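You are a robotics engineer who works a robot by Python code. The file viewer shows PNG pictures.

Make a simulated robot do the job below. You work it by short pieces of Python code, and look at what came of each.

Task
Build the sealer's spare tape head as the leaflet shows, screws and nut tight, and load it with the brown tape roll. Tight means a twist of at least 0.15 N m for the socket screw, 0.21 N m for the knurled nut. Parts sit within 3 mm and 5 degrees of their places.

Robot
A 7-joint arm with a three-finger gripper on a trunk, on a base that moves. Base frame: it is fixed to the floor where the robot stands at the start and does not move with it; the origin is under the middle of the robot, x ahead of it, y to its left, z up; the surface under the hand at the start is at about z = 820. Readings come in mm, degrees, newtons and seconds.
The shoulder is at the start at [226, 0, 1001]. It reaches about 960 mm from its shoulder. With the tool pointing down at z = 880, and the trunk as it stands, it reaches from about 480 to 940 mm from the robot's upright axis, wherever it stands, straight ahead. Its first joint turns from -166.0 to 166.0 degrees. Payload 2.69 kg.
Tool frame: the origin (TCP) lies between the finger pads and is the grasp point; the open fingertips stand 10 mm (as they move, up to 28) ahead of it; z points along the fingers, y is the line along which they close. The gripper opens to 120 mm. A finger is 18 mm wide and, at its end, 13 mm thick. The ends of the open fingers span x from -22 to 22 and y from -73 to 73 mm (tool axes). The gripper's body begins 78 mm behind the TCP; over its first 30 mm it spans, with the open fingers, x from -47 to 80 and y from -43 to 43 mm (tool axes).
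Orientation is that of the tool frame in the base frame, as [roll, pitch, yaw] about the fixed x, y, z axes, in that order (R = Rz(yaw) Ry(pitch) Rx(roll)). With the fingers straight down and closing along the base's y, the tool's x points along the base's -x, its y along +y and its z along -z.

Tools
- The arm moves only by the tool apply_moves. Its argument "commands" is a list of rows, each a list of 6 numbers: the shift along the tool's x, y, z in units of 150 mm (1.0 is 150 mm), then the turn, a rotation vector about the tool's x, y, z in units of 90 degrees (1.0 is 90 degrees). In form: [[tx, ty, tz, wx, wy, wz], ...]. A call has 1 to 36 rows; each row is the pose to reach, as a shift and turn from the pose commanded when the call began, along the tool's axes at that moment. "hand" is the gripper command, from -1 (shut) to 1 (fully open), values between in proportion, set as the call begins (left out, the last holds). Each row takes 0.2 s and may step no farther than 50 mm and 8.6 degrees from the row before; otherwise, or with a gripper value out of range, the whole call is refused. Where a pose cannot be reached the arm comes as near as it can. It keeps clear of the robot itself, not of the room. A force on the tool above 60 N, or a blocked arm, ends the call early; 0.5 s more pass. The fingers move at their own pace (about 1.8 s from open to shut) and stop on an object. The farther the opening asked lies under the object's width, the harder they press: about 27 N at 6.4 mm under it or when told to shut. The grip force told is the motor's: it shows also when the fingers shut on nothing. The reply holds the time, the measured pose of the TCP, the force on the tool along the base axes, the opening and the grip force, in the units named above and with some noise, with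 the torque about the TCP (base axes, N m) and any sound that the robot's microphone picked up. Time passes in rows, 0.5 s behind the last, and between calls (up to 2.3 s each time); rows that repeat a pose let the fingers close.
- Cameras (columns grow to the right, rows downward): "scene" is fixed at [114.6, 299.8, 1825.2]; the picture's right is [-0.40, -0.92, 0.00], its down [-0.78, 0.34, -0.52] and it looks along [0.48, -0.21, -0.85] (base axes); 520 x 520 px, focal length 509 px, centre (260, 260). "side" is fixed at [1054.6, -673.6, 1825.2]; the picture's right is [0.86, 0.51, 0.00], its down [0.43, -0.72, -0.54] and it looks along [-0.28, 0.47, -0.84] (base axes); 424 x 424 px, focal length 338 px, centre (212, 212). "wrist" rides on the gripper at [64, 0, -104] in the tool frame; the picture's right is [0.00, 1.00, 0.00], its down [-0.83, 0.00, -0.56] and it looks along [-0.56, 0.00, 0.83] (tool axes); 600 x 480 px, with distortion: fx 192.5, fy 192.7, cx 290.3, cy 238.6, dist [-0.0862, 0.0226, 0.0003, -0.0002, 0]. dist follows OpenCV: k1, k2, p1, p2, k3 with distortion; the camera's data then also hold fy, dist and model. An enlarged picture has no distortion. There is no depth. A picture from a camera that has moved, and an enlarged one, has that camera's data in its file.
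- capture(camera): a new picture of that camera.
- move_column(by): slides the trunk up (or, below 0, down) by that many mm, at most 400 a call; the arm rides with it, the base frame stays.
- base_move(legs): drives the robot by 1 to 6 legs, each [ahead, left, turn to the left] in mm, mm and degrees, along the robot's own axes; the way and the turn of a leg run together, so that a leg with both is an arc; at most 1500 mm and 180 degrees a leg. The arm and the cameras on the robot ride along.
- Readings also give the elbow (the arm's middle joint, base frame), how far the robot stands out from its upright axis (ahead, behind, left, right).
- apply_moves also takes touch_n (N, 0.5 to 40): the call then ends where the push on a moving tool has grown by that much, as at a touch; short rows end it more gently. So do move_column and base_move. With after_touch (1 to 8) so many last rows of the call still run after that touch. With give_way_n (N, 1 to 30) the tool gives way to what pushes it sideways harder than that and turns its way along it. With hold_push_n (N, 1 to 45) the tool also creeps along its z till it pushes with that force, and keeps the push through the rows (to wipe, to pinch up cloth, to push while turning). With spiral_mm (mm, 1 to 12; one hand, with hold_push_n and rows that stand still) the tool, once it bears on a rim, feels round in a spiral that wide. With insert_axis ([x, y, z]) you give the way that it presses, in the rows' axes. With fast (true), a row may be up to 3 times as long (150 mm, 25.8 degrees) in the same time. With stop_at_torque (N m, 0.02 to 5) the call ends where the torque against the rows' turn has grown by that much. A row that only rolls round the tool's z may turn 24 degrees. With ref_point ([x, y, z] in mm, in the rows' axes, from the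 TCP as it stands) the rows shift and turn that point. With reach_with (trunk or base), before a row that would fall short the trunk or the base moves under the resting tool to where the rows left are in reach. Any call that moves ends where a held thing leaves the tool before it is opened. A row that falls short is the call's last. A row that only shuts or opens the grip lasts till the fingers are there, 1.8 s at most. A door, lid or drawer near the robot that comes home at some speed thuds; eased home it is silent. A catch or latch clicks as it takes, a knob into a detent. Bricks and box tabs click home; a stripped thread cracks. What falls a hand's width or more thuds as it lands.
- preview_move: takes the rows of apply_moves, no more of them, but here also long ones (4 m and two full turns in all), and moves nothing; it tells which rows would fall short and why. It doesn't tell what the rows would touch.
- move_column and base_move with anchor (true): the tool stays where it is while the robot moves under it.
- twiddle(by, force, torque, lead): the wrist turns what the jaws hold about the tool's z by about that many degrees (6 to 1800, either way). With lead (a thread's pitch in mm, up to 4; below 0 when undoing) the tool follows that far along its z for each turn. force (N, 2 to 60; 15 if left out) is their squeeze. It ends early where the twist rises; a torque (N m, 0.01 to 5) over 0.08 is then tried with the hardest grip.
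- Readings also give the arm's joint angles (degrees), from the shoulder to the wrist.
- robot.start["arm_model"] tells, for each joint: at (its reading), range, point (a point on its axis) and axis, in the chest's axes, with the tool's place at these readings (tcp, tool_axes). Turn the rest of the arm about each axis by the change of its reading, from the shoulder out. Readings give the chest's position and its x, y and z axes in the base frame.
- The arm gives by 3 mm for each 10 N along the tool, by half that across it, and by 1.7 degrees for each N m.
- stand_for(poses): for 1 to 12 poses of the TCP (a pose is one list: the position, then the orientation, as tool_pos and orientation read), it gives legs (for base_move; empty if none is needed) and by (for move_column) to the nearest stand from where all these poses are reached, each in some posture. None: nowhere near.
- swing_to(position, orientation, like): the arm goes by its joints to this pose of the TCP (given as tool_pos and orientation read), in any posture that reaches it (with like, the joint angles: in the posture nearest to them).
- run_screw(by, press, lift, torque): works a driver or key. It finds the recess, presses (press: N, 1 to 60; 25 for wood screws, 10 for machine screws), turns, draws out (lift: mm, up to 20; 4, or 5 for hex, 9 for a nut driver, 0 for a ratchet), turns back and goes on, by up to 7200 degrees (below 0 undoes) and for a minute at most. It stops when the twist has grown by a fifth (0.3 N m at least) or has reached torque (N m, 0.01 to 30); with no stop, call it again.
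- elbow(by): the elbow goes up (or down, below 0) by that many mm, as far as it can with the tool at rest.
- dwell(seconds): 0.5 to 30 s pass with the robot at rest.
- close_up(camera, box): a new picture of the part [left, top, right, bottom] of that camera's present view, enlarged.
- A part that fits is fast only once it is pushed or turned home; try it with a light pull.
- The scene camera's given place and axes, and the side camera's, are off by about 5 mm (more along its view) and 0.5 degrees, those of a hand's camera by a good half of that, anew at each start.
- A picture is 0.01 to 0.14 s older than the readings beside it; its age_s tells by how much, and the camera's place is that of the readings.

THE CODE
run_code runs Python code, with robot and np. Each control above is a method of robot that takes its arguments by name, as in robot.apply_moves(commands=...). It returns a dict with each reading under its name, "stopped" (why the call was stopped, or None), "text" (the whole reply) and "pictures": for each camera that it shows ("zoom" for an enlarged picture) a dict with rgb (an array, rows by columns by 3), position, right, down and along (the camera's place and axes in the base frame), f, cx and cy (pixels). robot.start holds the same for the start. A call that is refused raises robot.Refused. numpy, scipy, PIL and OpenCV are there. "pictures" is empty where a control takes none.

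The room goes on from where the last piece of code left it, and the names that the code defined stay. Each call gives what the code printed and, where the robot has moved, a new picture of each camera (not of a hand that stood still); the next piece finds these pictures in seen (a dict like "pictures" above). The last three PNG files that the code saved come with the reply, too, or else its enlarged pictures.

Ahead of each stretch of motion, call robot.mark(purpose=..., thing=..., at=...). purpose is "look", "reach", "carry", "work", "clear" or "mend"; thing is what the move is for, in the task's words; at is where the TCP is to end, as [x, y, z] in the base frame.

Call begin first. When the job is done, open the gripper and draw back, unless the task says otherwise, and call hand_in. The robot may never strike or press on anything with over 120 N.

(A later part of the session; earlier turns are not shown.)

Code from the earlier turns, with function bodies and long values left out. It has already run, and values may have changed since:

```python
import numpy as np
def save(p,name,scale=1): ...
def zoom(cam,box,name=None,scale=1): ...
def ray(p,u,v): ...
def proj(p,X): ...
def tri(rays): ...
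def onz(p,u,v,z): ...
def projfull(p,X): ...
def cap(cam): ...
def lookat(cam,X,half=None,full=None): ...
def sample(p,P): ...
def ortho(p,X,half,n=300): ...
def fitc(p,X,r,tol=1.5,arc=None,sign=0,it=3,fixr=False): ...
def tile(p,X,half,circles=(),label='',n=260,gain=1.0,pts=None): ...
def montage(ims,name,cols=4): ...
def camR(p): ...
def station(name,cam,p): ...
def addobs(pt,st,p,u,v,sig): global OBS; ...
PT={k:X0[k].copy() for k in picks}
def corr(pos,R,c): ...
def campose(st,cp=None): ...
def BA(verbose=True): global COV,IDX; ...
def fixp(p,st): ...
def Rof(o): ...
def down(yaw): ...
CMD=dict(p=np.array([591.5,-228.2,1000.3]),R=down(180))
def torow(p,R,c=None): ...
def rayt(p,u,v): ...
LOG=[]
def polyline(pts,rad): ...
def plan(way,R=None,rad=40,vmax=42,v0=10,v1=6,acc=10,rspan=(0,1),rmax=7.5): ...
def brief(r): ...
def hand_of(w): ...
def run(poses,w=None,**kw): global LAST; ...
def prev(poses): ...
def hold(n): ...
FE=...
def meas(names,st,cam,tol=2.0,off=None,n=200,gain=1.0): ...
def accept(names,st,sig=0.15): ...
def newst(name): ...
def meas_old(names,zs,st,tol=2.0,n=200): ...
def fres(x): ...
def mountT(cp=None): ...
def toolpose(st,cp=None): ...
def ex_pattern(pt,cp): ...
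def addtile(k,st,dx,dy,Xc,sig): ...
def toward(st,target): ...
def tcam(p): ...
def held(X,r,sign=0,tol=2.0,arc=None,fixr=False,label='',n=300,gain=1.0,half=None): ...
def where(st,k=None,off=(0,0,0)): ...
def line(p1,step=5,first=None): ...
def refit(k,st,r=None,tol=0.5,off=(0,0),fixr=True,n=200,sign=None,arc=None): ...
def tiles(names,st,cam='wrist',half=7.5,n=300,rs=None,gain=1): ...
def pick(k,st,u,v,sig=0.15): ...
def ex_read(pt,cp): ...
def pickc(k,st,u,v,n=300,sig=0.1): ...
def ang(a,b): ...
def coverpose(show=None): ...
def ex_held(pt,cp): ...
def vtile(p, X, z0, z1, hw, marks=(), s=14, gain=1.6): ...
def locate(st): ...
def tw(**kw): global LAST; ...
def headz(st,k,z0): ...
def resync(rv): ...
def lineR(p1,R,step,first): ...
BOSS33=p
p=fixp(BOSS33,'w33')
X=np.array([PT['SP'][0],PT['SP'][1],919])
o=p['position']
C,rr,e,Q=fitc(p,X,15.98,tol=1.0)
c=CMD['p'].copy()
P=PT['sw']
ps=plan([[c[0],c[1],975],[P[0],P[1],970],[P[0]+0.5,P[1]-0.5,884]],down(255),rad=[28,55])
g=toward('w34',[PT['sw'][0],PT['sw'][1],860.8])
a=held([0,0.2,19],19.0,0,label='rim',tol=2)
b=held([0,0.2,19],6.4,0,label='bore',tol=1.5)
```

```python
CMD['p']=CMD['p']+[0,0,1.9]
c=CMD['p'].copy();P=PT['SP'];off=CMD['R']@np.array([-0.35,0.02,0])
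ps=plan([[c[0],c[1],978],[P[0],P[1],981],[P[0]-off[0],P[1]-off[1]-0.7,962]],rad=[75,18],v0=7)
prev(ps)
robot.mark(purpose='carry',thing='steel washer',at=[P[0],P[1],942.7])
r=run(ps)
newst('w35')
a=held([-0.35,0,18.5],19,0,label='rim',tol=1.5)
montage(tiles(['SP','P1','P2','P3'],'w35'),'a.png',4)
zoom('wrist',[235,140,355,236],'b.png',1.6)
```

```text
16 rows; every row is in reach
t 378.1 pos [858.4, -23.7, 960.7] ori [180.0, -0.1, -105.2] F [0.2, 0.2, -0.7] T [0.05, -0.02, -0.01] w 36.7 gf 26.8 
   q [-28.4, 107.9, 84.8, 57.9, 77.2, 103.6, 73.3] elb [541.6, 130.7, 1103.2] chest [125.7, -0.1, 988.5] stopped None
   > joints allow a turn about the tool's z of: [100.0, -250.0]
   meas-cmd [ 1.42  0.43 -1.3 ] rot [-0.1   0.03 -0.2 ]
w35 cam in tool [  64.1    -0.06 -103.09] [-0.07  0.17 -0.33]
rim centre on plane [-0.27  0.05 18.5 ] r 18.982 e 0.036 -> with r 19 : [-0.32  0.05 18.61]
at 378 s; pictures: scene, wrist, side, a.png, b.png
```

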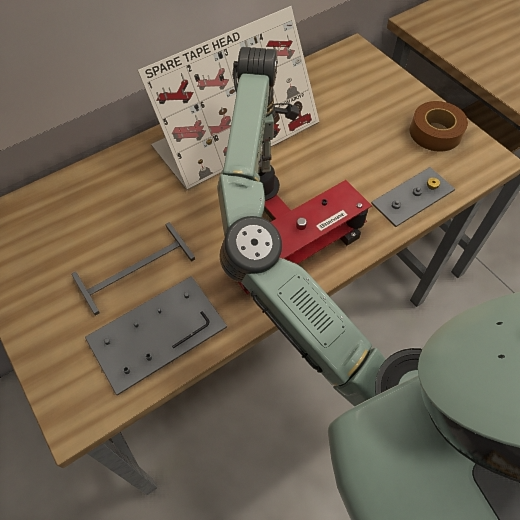

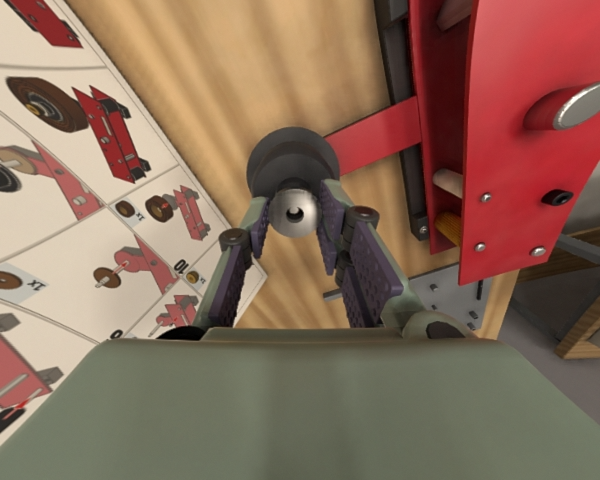

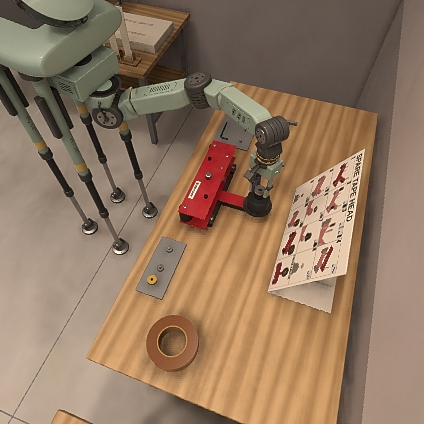

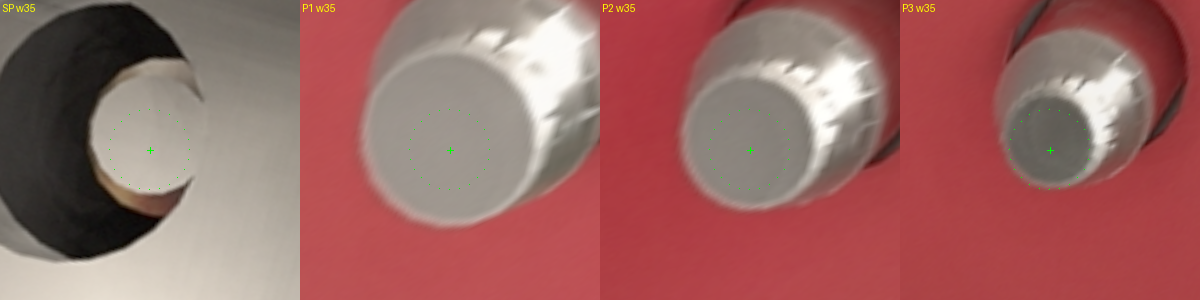

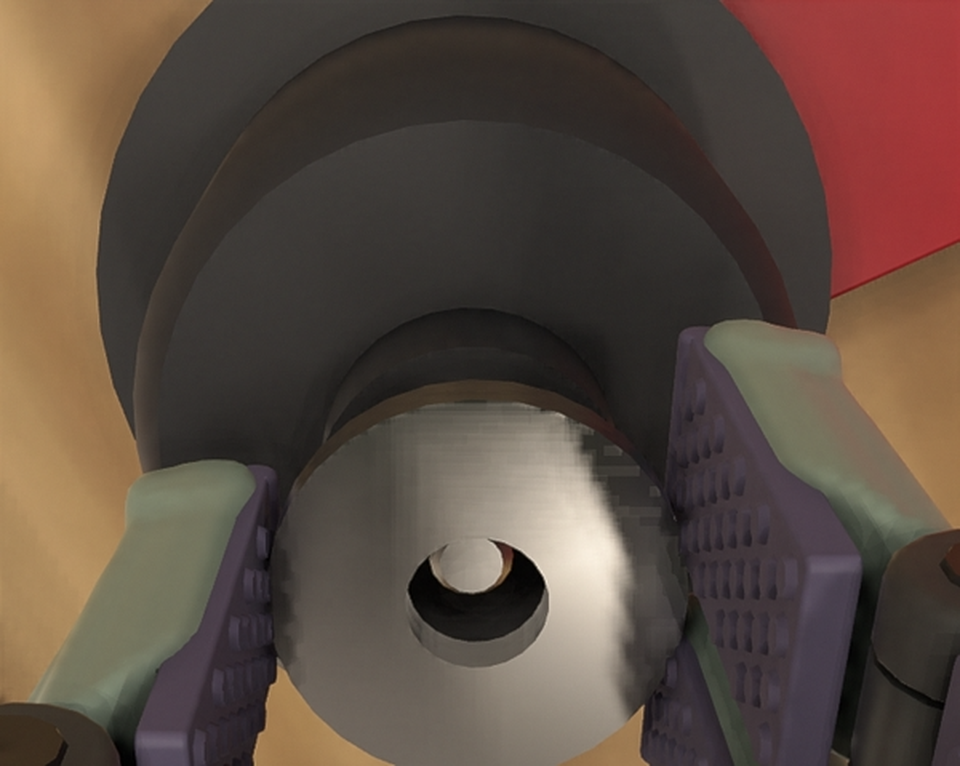

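```python
pick('SP','w35',151,134,0.1);pick('P1','w35',449,138,0.2);pick('P2','w35',748,142,0.2);pick('P3','w35',1049,139,0.2)
locate('w35');d=where('w35','SP',[-0.32,0.05,23.6])
T,Rt=toolpose('w35');zoff=CMD['p'][2]-T[2]
if np.linalg.norm(d[:2])<2.5:
    c=CMD['p']+[d[0],d[1],0]
    r=run(line([c[0],c[1],941.0+zoff],3,[c[0],c[1],960]),touch_n=6)
    if r['stopped']:CMD['p'][:2]=c[:2]
    newst('w36')
    montage(tiles(['SP','P1','P2','P3'],'w36'),'a.png',4)
    zoom('wrist',[235,160,355,256],'b.png',1.6)
```

```text
w35 corr [0.62 0.01 0.17 0.08 0.03 0.03] res [ 0.64  0.19  0.45 -0.1  -0.62  0.03 -0.19 -0.26]
tool [856.71 -23.07 960.04] -cmd [-0.27  1.07 -1.96] rot [-0.02 -0.01 -0.11]
SP [857.05 -23.09 933.69] minus held point [ 0.3  -0.34 -2.75]
t 379.8 pos [856.9, -22.9, 943.1] ori [180.0, 0.0, -105.2] F [-0.8, 1.4, 0.6] T [-0.01, 0.02, 0.0] w 36.7 gf 26.9 
   q [-29.0, 106.6, 85.4, 59.7, 77.7, 102.2, 72.4] elb [544.0, 136.6, 1095.9] chest [125.7, -0.0, 988.6] stopped None
   > joints allow a turn about the tool's z of: [100.0, -250.0]
   meas-cmd [-0.38  1.57  0.14] rot [ 0.  -0.  -0.2]
w36 cam in tool [  66.95   -1.51 -103.  ] [ 0.11  0.33 -0.31]
at 380 s; pictures: scene, wrist, side, a.png, b.png
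```

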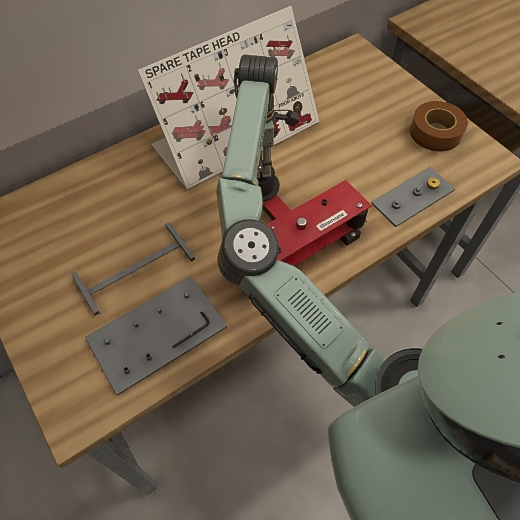

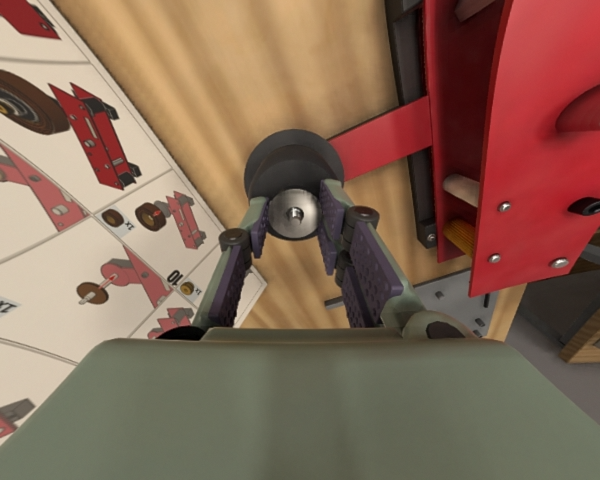

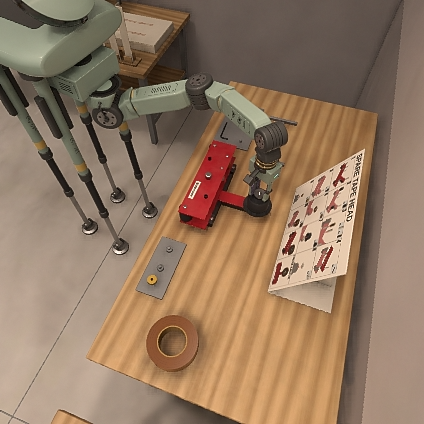

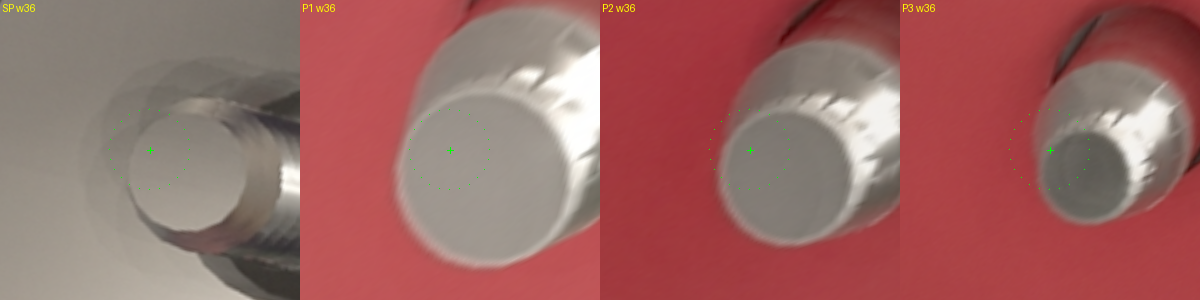

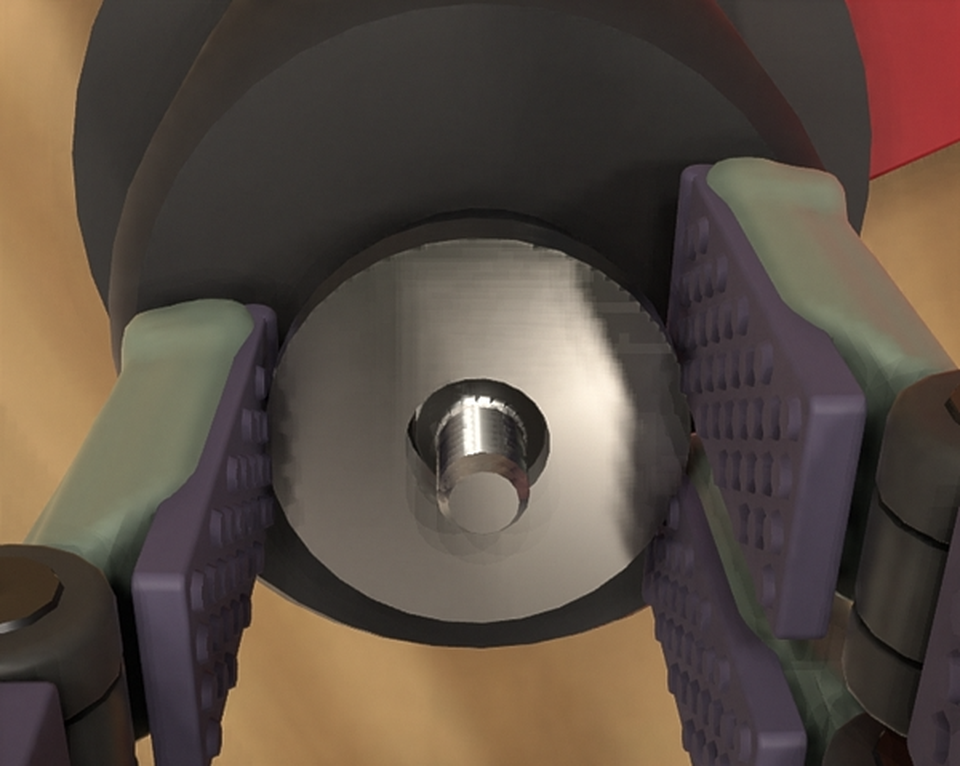

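```python
pick('SP','w36',187,172,0.1);pick('P1','w36',483,179,0.2);pick('P2','w36',786,177,0.2);pick('P3','w36',1084,176,0.2)
locate('w36');where('w36','SP',[-0.32,0.05,18.6])
c=CMD['p'].copy();P=PT['nut']
robot.mark(purpose='clear',thing='steel washer',at=[c[0],c[1],975])
r=run(hold(1),w=48)
ps=plan([[c[0],c[1],981],[P[0],P[1],972],[P[0]+0.2,P[1]-0.3,885]],down(255),rad=[16,58],v0=12)
prev(ps)
robot.mark(purpose='reach',thing='knurled nut',at=[P[0],P[1],860.3])
r=run(ps)
newst('w37')
montage(meas(['nut'],'w37','wrist',tol=3,n=300),'a.png',1)
save(lookat('side',[857,-23,880]),'b.png',2)
```

```text
w36 corr [-0.34  1.49  0.78 -0.07 -0.12  0.  ] res [ 0.09  0.68  0.39 -0.23 -0.5   0.1  -0.33 -0.21]
tool [857.14 -24.16 942.63] -cmd [-0.13  0.31 -0.33] rot [ 0.06 -0.02 -0.09]
SP [857.05 -23.09 933.69] minus held point [-0.14  0.73  9.67]
t 380.6 pos [856.9, -23.1, 943.1] ori [180.0, 0.0, -105.2] F [-0.4, 0.8, 0.1] T [-0.05, 0.03, 0.01] w 47.6 gf 0.1 
   q [-29.0, 106.6, 85.4, 59.7, 77.7, 102.2, 72.4] elb [544.0, 136.6, 1095.9] chest [125.7, -0.1, 988.5] stopped None
   > mean force: [0.02, 0.08, 0.09]
   > joints allow a turn about the tool's z of: [100.0, -250.0]
   meas-cmd [-0.38  1.37  0.14] rot [ 0.  -0.  -0.2]
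17 rows; every row is in reach
t 384.4 pos [695.5, -426.5, 883.0] ori [180.0, 0.0, -105.2] F [-1.0, 0.0, 0.4] T [0.0, 0.01, 0.01] w 47.6 gf 0.1 
   q [9.3, 104.4, 91.1, 64.3, 76.6, 95.2, 31.1] elb [566.6, -92.5, 1080.0] chest [125.7, -0.1, 988.5] stopped None
   > joints allow a turn about the tool's z of: [140.0, -210.0]
   meas-cmd [-2.22 -0.12 -2.  ] rot [-0.   0.  -0.2]
w37 cam in tool [  63.76   -0.64 -104.4 ] [ 0.08  0.14 -0.29]
at 384 s; pictures: scene, wrist, side, a.png, b.png
```

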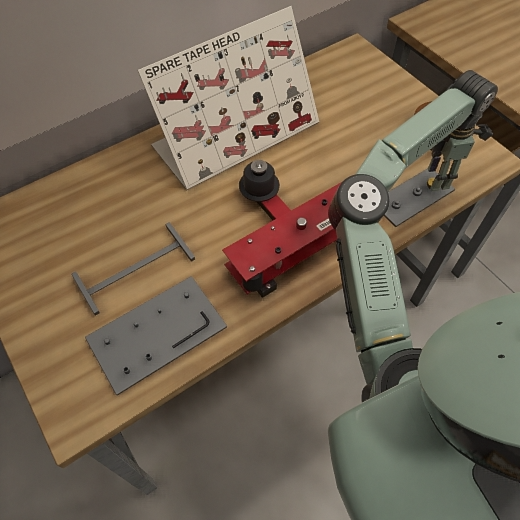

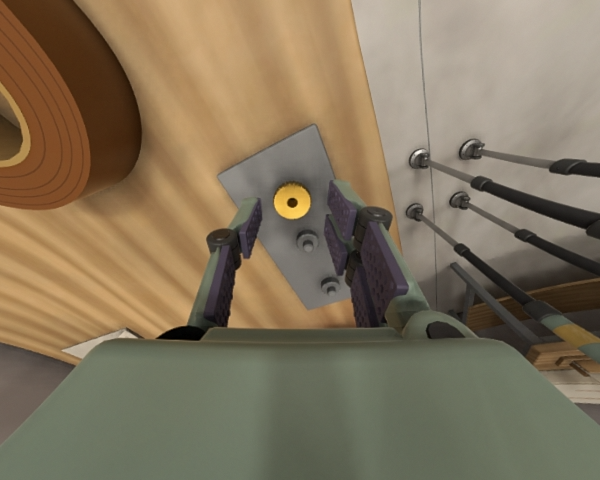

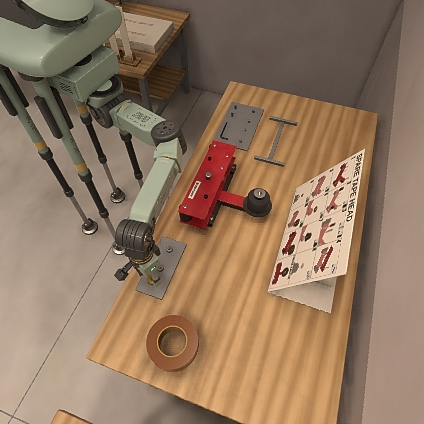

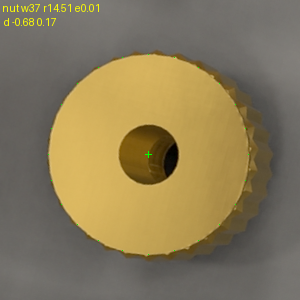

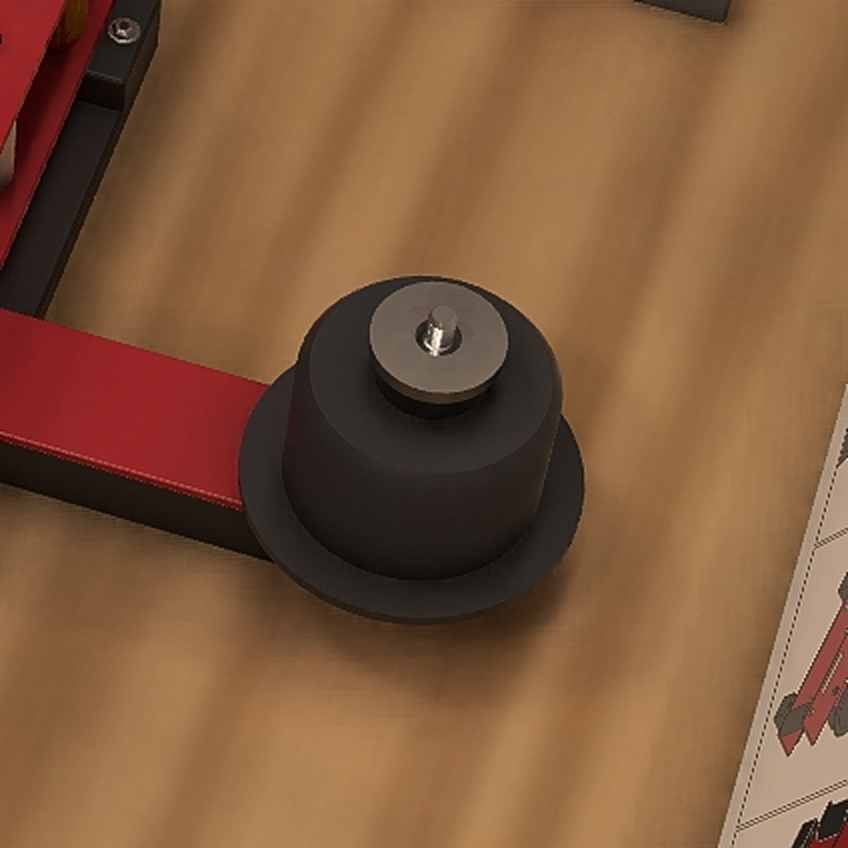

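```python
accept(['nut'],'w37',0.1);locate('w37');d=where('w37','nut')
g=toward('w37',[PT['nut'][0],PT['nut'][1],860.3]);g[0]-=0.4;print(g-CMD['p'])
r=run(plan([[g[0],g[1],g[2]+13],g],rad=10))
r=run(hold(1),w=16)
a=held([0,0.2,17.4],14.5,0,label='rim',tol=1.5);b=held([0,0.2,17.4],4.3,0,label='bore',tol=1.5)
zoom('wrist',[235,160,355,256],'b.png',1.6);montage([a[2],b[2]],'a.png',2)
```

```text
w37 corr [-0.6  -0.    0.11  0.01 -0.03  0.03] res [-0.25  0.06]
tool [ 695.76 -426.21  883.61] -cmd [-1.96  0.16 -1.39] rot [-0.   -0.06 -0.19]
nut [ 697.52 -426.08  842.88] minus held point [  1.76   0.14 -40.73]
[  1.36   0.14 -23.31]
t 385.4 pos [700.1, -426.2, 861.5] ori [180.0, 0.0, -105.2] F [0.0, -0.1, -0.4] T [0.03, 0.0, 0.03] w 47.6 gf 0.1 
   q [9.2, 102.7, 92.1, 64.6, 77.6, 93.5, 31.1] elb [567.4, -91.0, 1070.9] chest [125.7, -0.1, 988.5] stopped None
   > joints allow a turn about the tool's z of: [140.0, -210.0]
   meas-cmd [ 1.02  0.04 -0.19] rot [-0.   0.  -0.2]
t 386.4 pos [699.9, -426.5, 861.2] ori [180.0, -0.1, -105.2] F [1.1, 0.2, 0.1] T [-0.01, -0.01, -0.01] w 27.8 gf 26.3 
   q [9.2, 102.6, 92.1, 64.6, 77.6, 93.5, 31.1] elb [567.4, -91.0, 1070.9] chest [125.7, -0.1, 988.5] stopped None
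   > mean force: [-0.3, -0.04, -0.05]
   > joints allow a turn about the tool's z of: [140.0, -210.0]
   meas-cmd [ 0.82 -0.26 -0.49] rot [-0.1   0.03 -0.2 ]
rim centre on plane [ 0.21  0.01 17.4 ] r 14.417 e 0.002 -> with r 14.5 : [-0.14  0.04 18.09]
bore centre on plane [ 0.22 -0.01 17.4 ] r 4.318 e 0.002 -> with r 4.3 : [ 0.48 -0.02 16.9 ]
at 386 s; pictures: scene, wrist, side, b.png, a.png
```

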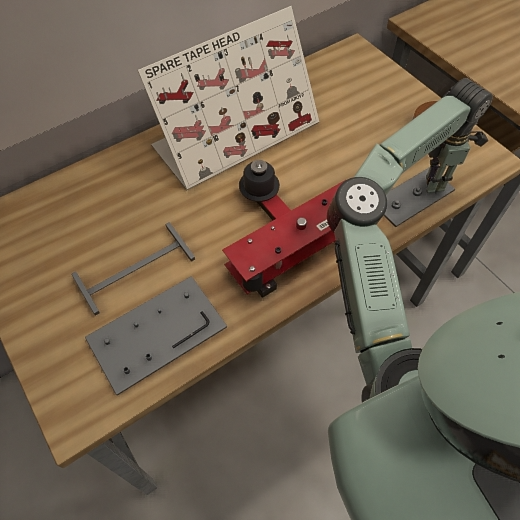

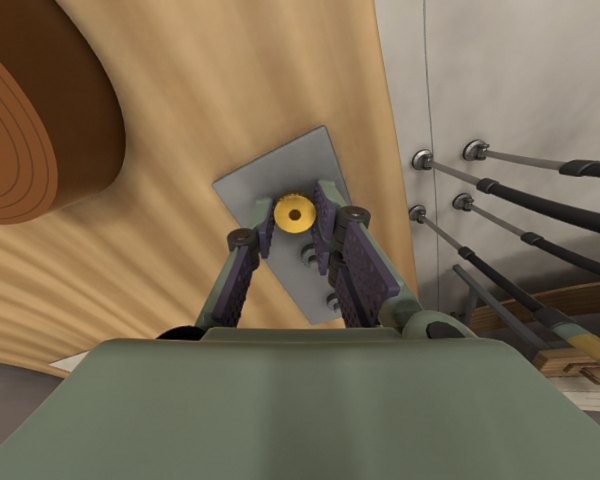

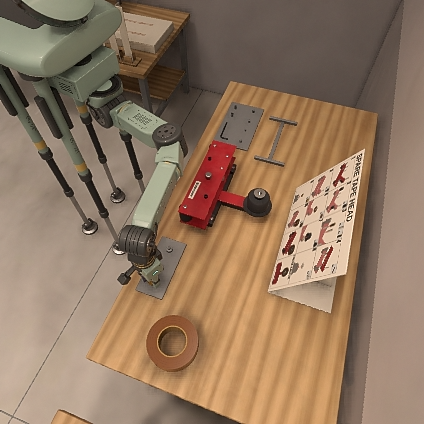

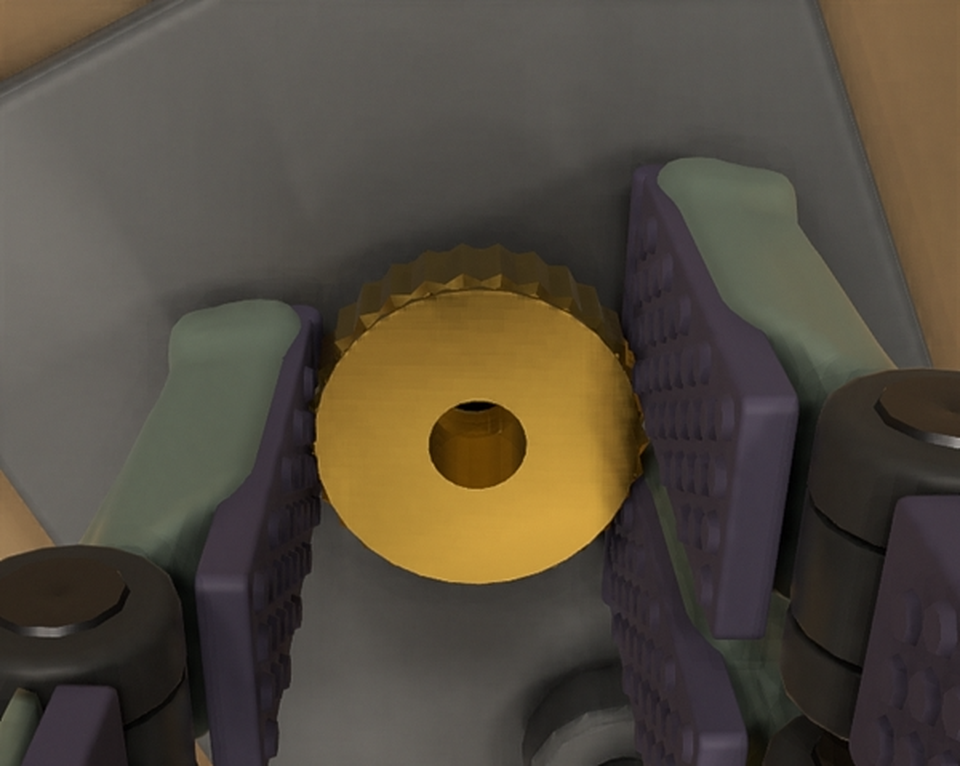

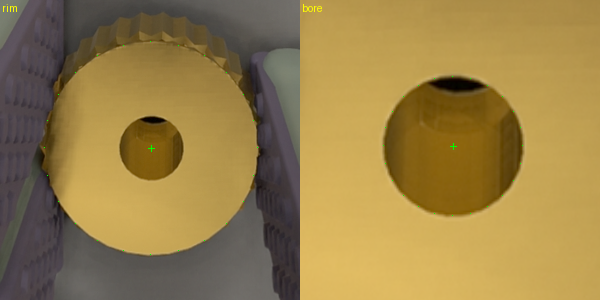

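```python
c=CMD['p'].copy();P=PT['SP'];off=CMD['R']@np.array([-0.14,0.04,0])
ps=plan([[c[0],c[1],989],[P[0],P[1],992],[P[0]-off[0]+0.2,P[1]-off[1]-0.9,974]],rad=[85,18],v0=7)
prev(ps)
robot.mark(purpose='carry',thing='knurled nut',at=[P[0],P[1],965])
r=run(ps)
newst('w38')
a=held([-0.14,0.04,18.1],14.5,0,label='rim',tol=1.0)
PT['swp']=np.array([857.05,-23.3,924.2]);FE['swp']=(19.0,0)
p=fixp(lookat('wrist',PT['swp'],25,fixp(cap('wrist'),'w38')),'w38');PW38=p
montage(tiles(['P1','P2','P3','bolt3'],'w38')+[tile(p,PT['swp'],25,[(PT['swp'],19)],n=300)],'a.png',5)
zoom('wrist',[235,140,355,236],'b.png',1.6)
save(lookat('side',[857,-23,930]),'c.png',2)
```

```text
17 rows; every row is in reach
t 390.2 pos [856.6, -22.8, 971.5] ori [179.9, 0.0, -105.2] F [-0.1, 0.2, -1.0] T [0.01, -0.02, 0.02] w 27.8 gf 27.0 
   q [-27.6, 108.6, 84.3, 56.2, 77.2, 104.9, 73.9] elb [543.0, 128.4, 1109.3] chest [125.8, -0.1, 988.5] stopped None
   > joints allow a turn about the tool's z of: [90.0, -250.0]
   meas-cmd [-0.65  1.33 -2.5 ] rot [ 0.03  0.1  -0.2 ]
w38 cam in tool [  64.33   -2.58 -103.9 ] [ 0.09  0.26 -0.37]
rim centre on plane [-0.08  0.06 18.1 ] r 14.527 e 0.079 -> with r 14.5 : [ 0.03  0.05 17.88]
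at 390 s; pictures: scene, wrist, side, a.png, b.png, c.png
```

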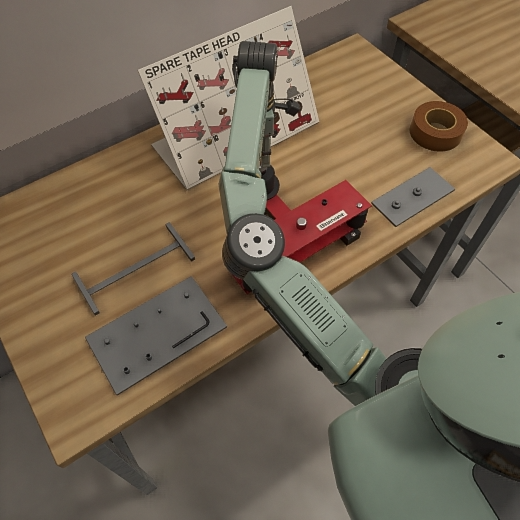

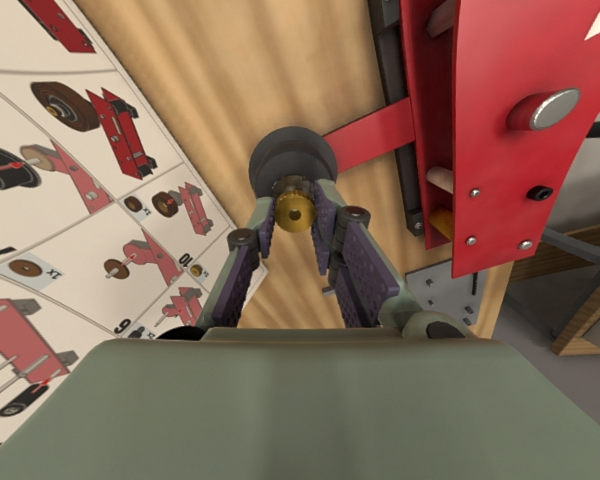

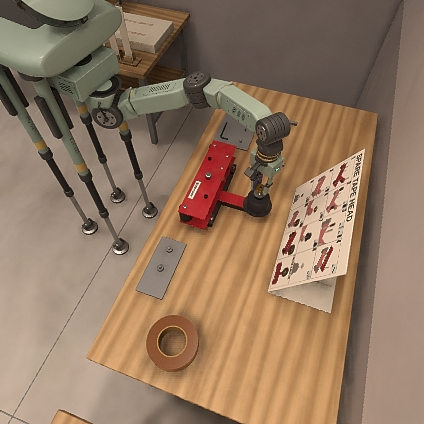

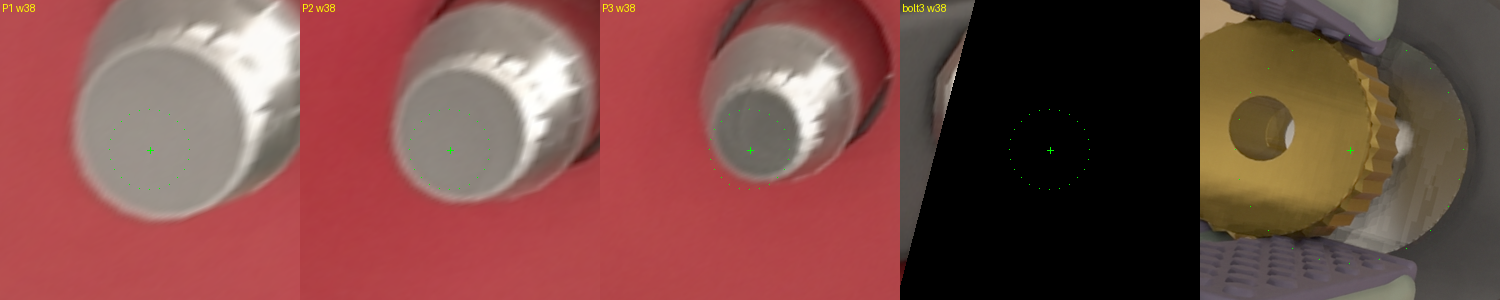

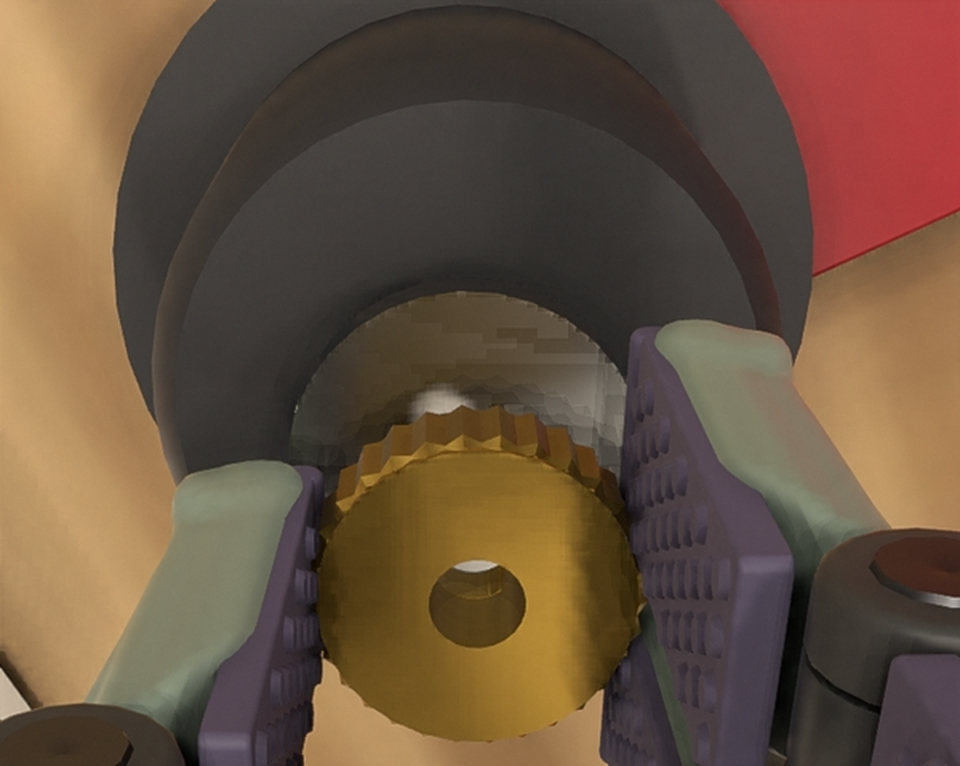

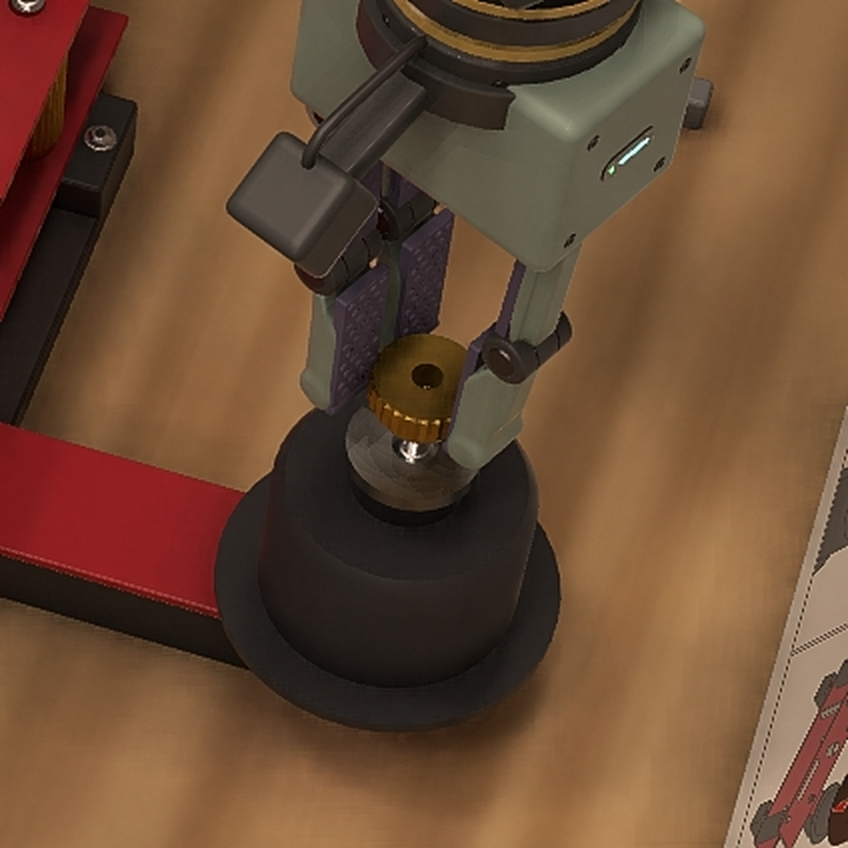

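```python
pick('P1','w38',160,131,0.2);pick('P2','w38',459,133,0.2);pick('P3','w38',754,132,0.2)
p=PW38;C,rr,e,Q=fitc(p,PT['swp'],19,tol=1.2,arc=(215,325),fixr=True);print(C,e)
T36,R36=toolpose('w36');PT['swp']=T36+R36@np.array([-0.32,0.05,18.6]);print(PT['swp'])
u,v=proj(p,C);addobs('swp','w38',p,u,v,0.3/160)
locate('w38');d=where('w38','SP',[-0.05,0.05,34])
```

```text
[858.05 -23.98 924.2 ] 0.0352962680925053
[857.19 -23.82 924.03]
w38 corr [ 0.71 -0.09 -0.15  0.01 -0.    0.07] res [-0.01 -0.05 -0.09  0.28  0.16 -0.39  0.41  0.09]
tool [856.96 -23.4  971.76] -cmd [-0.29  0.74 -2.24] rot [ 0.03  0.14 -0.07]
SP [857.05 -23.09 933.69] minus held point [ 0.2   0.23 -4.07]
at 390 s; pictures: none, as the robot has not moved
```

```python
T,Rt=toolpose('w38');zoff=CMD['p'][2]-T[2]
c=CMD['p']+[0.2,0.55,0]
r=run(line([c[0],c[1],960.0+zoff],1.5),touch_n=4)
if r['stopped']:CMD['p'][:2]=c[:2]
newst('w39')
a=held([-0.14,0.04,18.1],14.5,0,label='rim',tol=1.0)
p=fixp(lookat('wrist',PT['swp'],25,fixp(cap('wrist'),'w39')),'w39');PW39=p
montage(tiles(['P1','P2','P3'],'w39')+[tile(p,PT['swp'],25,[(PT['swp'],19)],n=300)],'a.png',4)
zoom('wrist',[235,140,355,236],'b.png',1.6)
```

```text
t 392.6 pos [857.4, -22.6, 963.3] ori [180.0, -0.1, -105.2] F [-0.4, 0.4, 0.0] T [-0.02, 0.0, -0.03] w 27.8 gf 26.9 
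   q [-28.1, 107.9, 84.5, 57.3, 77.5, 104.1, 73.5] elb [544.7, 129.4, 1103.5] chest [125.7, -0.1, 988.5] stopped stopped in row 8: the force on the tool changed by as much as was asked; the commanded pose now lies on the row's line, as far along as the tool got
   > joints allow a turn about the tool's z of: [100.0, -250.0]
   > stopped in row 8: the force on the tool changed by as much as was asked; the commanded pose now lies on the row's line, as far along as the tool got
   meas-cmd [0. 0. 0.] rot [-0.1   0.03 -0.2 ]
w39 cam in tool [  64.71   -1.26 -103.19] [-0.07  0.22 -0.25]
rim centre on plane [ 0.01  0.04 18.1 ] r 14.516 e 0.077 -> with r 14.5 : [ 0.07  0.03 17.97]
at 393 s; pictures: scene, wrist, side, a.png, b.png
```

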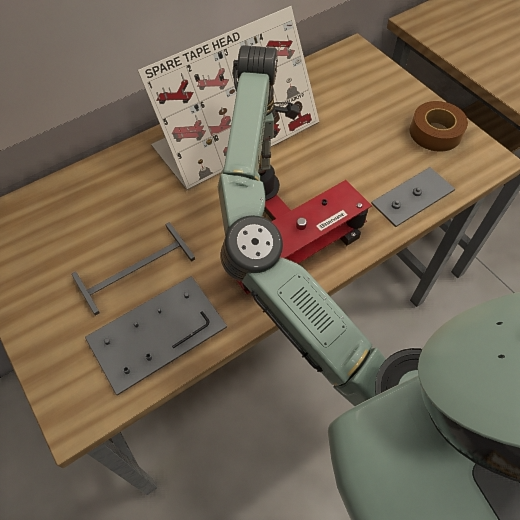

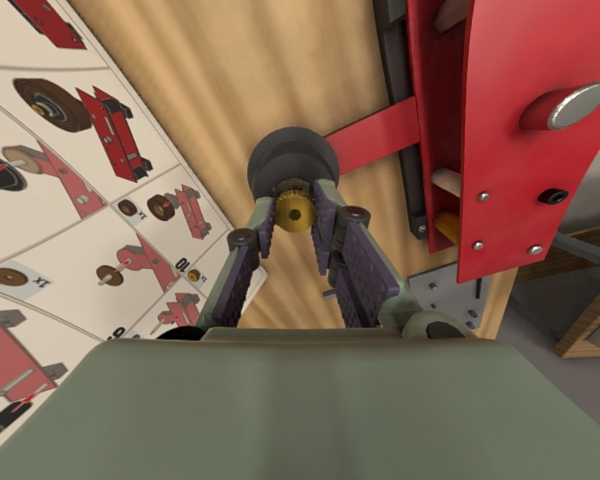

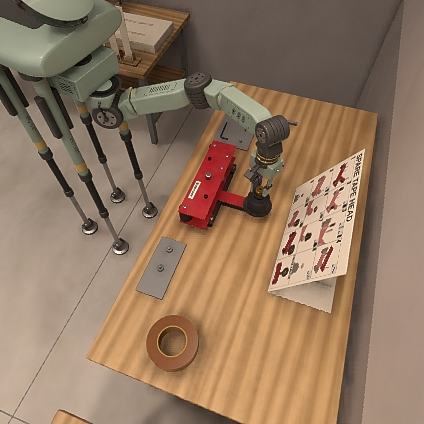

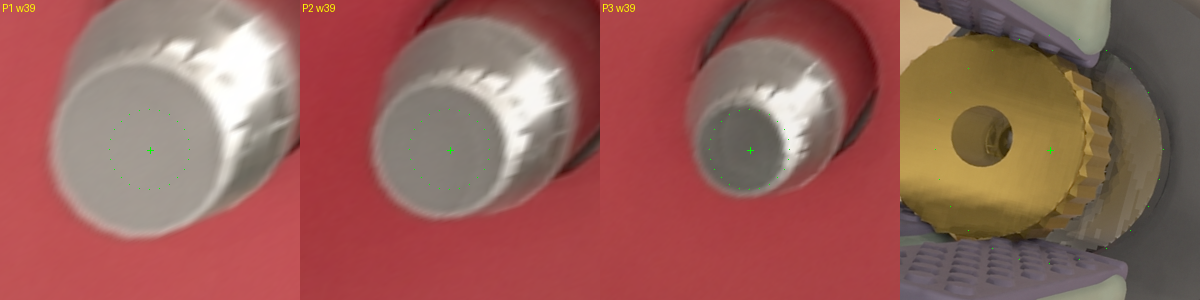

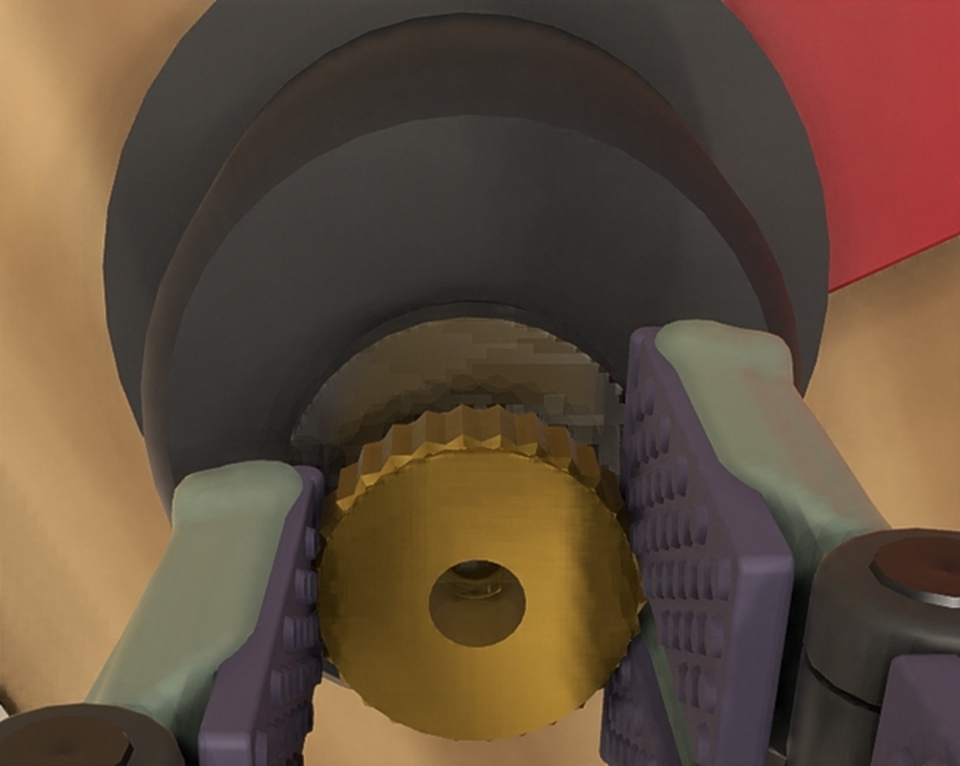

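```python
pick('P1','w39',138,148,0.2);pick('P2','w39',439,150,0.2);pick('P3','w39',739,149,0.2);locate('w39');where('w39','SP',[0,0.04,34])
robot.mark(purpose='work',thing='knurled nut',at=[PT['SP'][0],PT['SP'][1],958])
r=tw(by=1800,force=20,torque=0.33,lead=1.25)
newst('w40');montage(tiles(['P1','P2','P3','P4','bolt3'],'w40'),'a.png',5)
zoom('wrist',[235,140,355,236],'b.png',1.6)
save(lookat('side',[857,-23,930]),'c.png',2)
a=held([0,0,18.1],14.5,0,label='rim',tol=2.0)
```

```text
w39 corr [-0.05 -0.14 -0.21  0.08  0.01 -0.01] res [ 0.43 -0.08 -0.25  0.08 -0.21 -0.22]
tool [857.2  -23.35 962.96] -cmd [-0.25  0.23 -0.34] rot [-0.01  0.04 -0.12]
SP [857.05 -23.09 933.69] minus held point [-0.09  0.26  4.73]
t 458.2 pos [856.9, -23.3, 958.9] ori [179.2, 0.4, 175.0] F [-0.6, 0.5, 0.4] T [0.04, -0.04, -0.03] w 41.8 gf 0.1 
   q [-28.2, 106.0, 81.6, 58.7, 81.2, 105.3, 152.2] elb [544.1, 132.0, 1095.2] chest [125.7, -0.1, 988.5] stopped None
   > mean force: [-0.05, -0.01, -0.07]
   > fingers rolled: 1160.0
   > strokes: 7
w40 cam in tool [  62.67   -1.5  -102.67] [ 0.03  0.25 -0.15]
rim centre on plane [-0.01  0.24 18.1 ] r 14.466 e 0.073 -> with r 14.5 : [-0.15  0.25 18.38]
at 458 s; pictures: scene, wrist, side, a.png, b.png, c.png
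```

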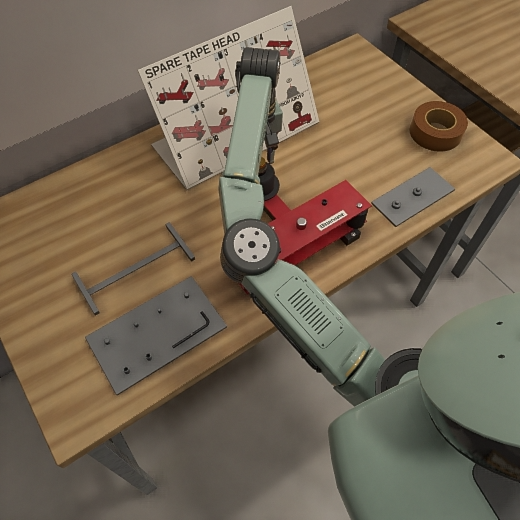

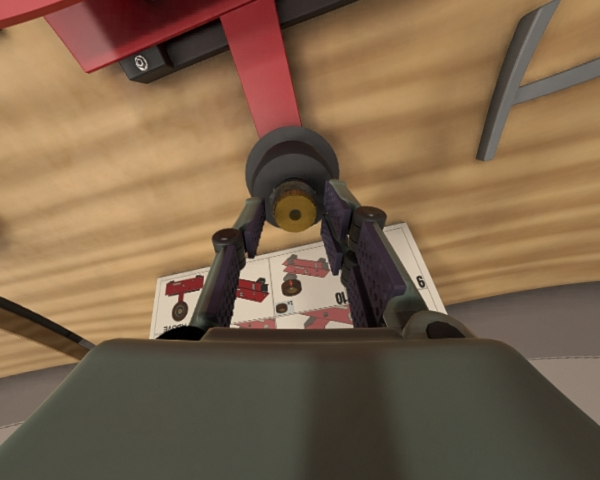

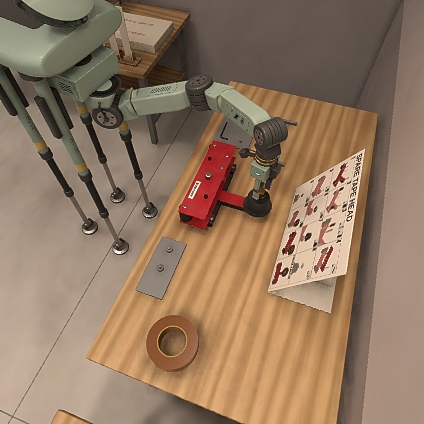

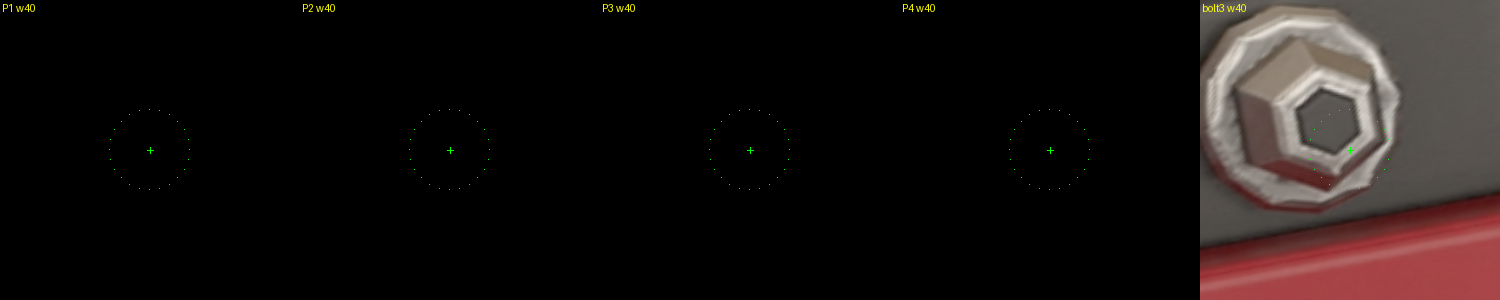

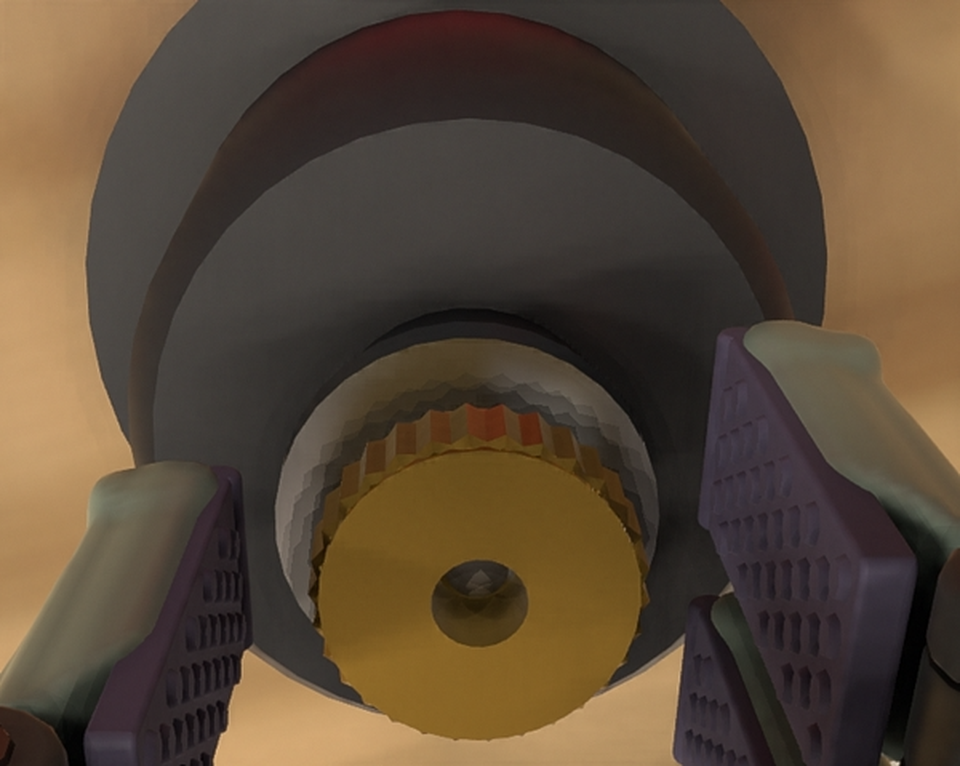

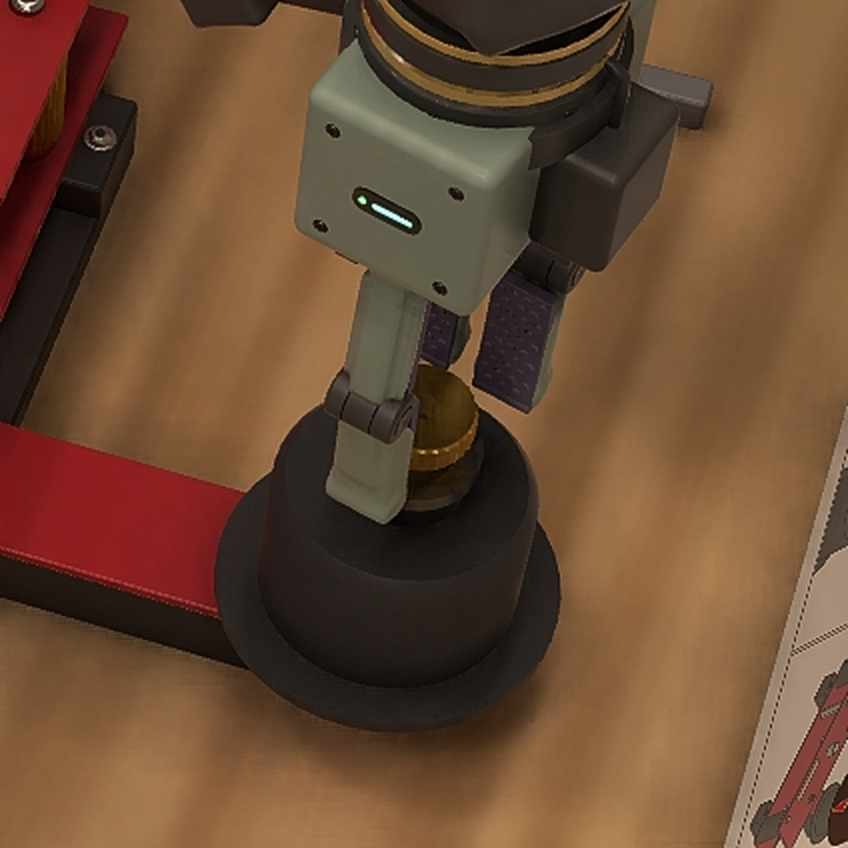

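```python
r=tw(by=1000,force=20,torque=0.33,lead=1.25)
newst('w41');montage(tiles(['P1','P2','P3','P4','bolt3'],'w41'),'a.png',5)
zoom('wrist',[235,140,355,236],'b.png',1.6)
save(lookat('side',[857,-23,930]),'c.png',2)
a=held([0,0,18.1],14.5,0,label='rim',tol=2.0)
```

```text
t 491.4 pos [855.4, -23.5, 956.9] ori [180.0, 0.6, -123.2] F [0.0, 0.4, -0.4] T [-0.01, -0.03, -0.03] w 42.2 gf 0.0 
   q [-28.5, 107.3, 84.1, 58.7, 78.5, 103.8, 90.7] elb [543.8, 132.7, 1100.8] chest [125.7, -0.1, 988.5] stopped it turns too hard, or the strokes slip, at about 0.28 N m
   > mean force: [-0.02, 0.09, 0.12]
   > fingers rolled: 286.0
   > strokes: 4
   > stopped: it turns too hard, or the strokes slip, at about 0.28 N m
w41 cam in tool [  63.94   -1.8  -104.28] [ 0.12  0.2  -0.24]
rim centre on plane [-0.44 -0.2  18.1 ] r 14.538 e 0.07 -> with r 14.5 : [-0.28 -0.21 17.79]
at 491 s; pictures: scene, wrist, side, a.png, b.png, c.png
```

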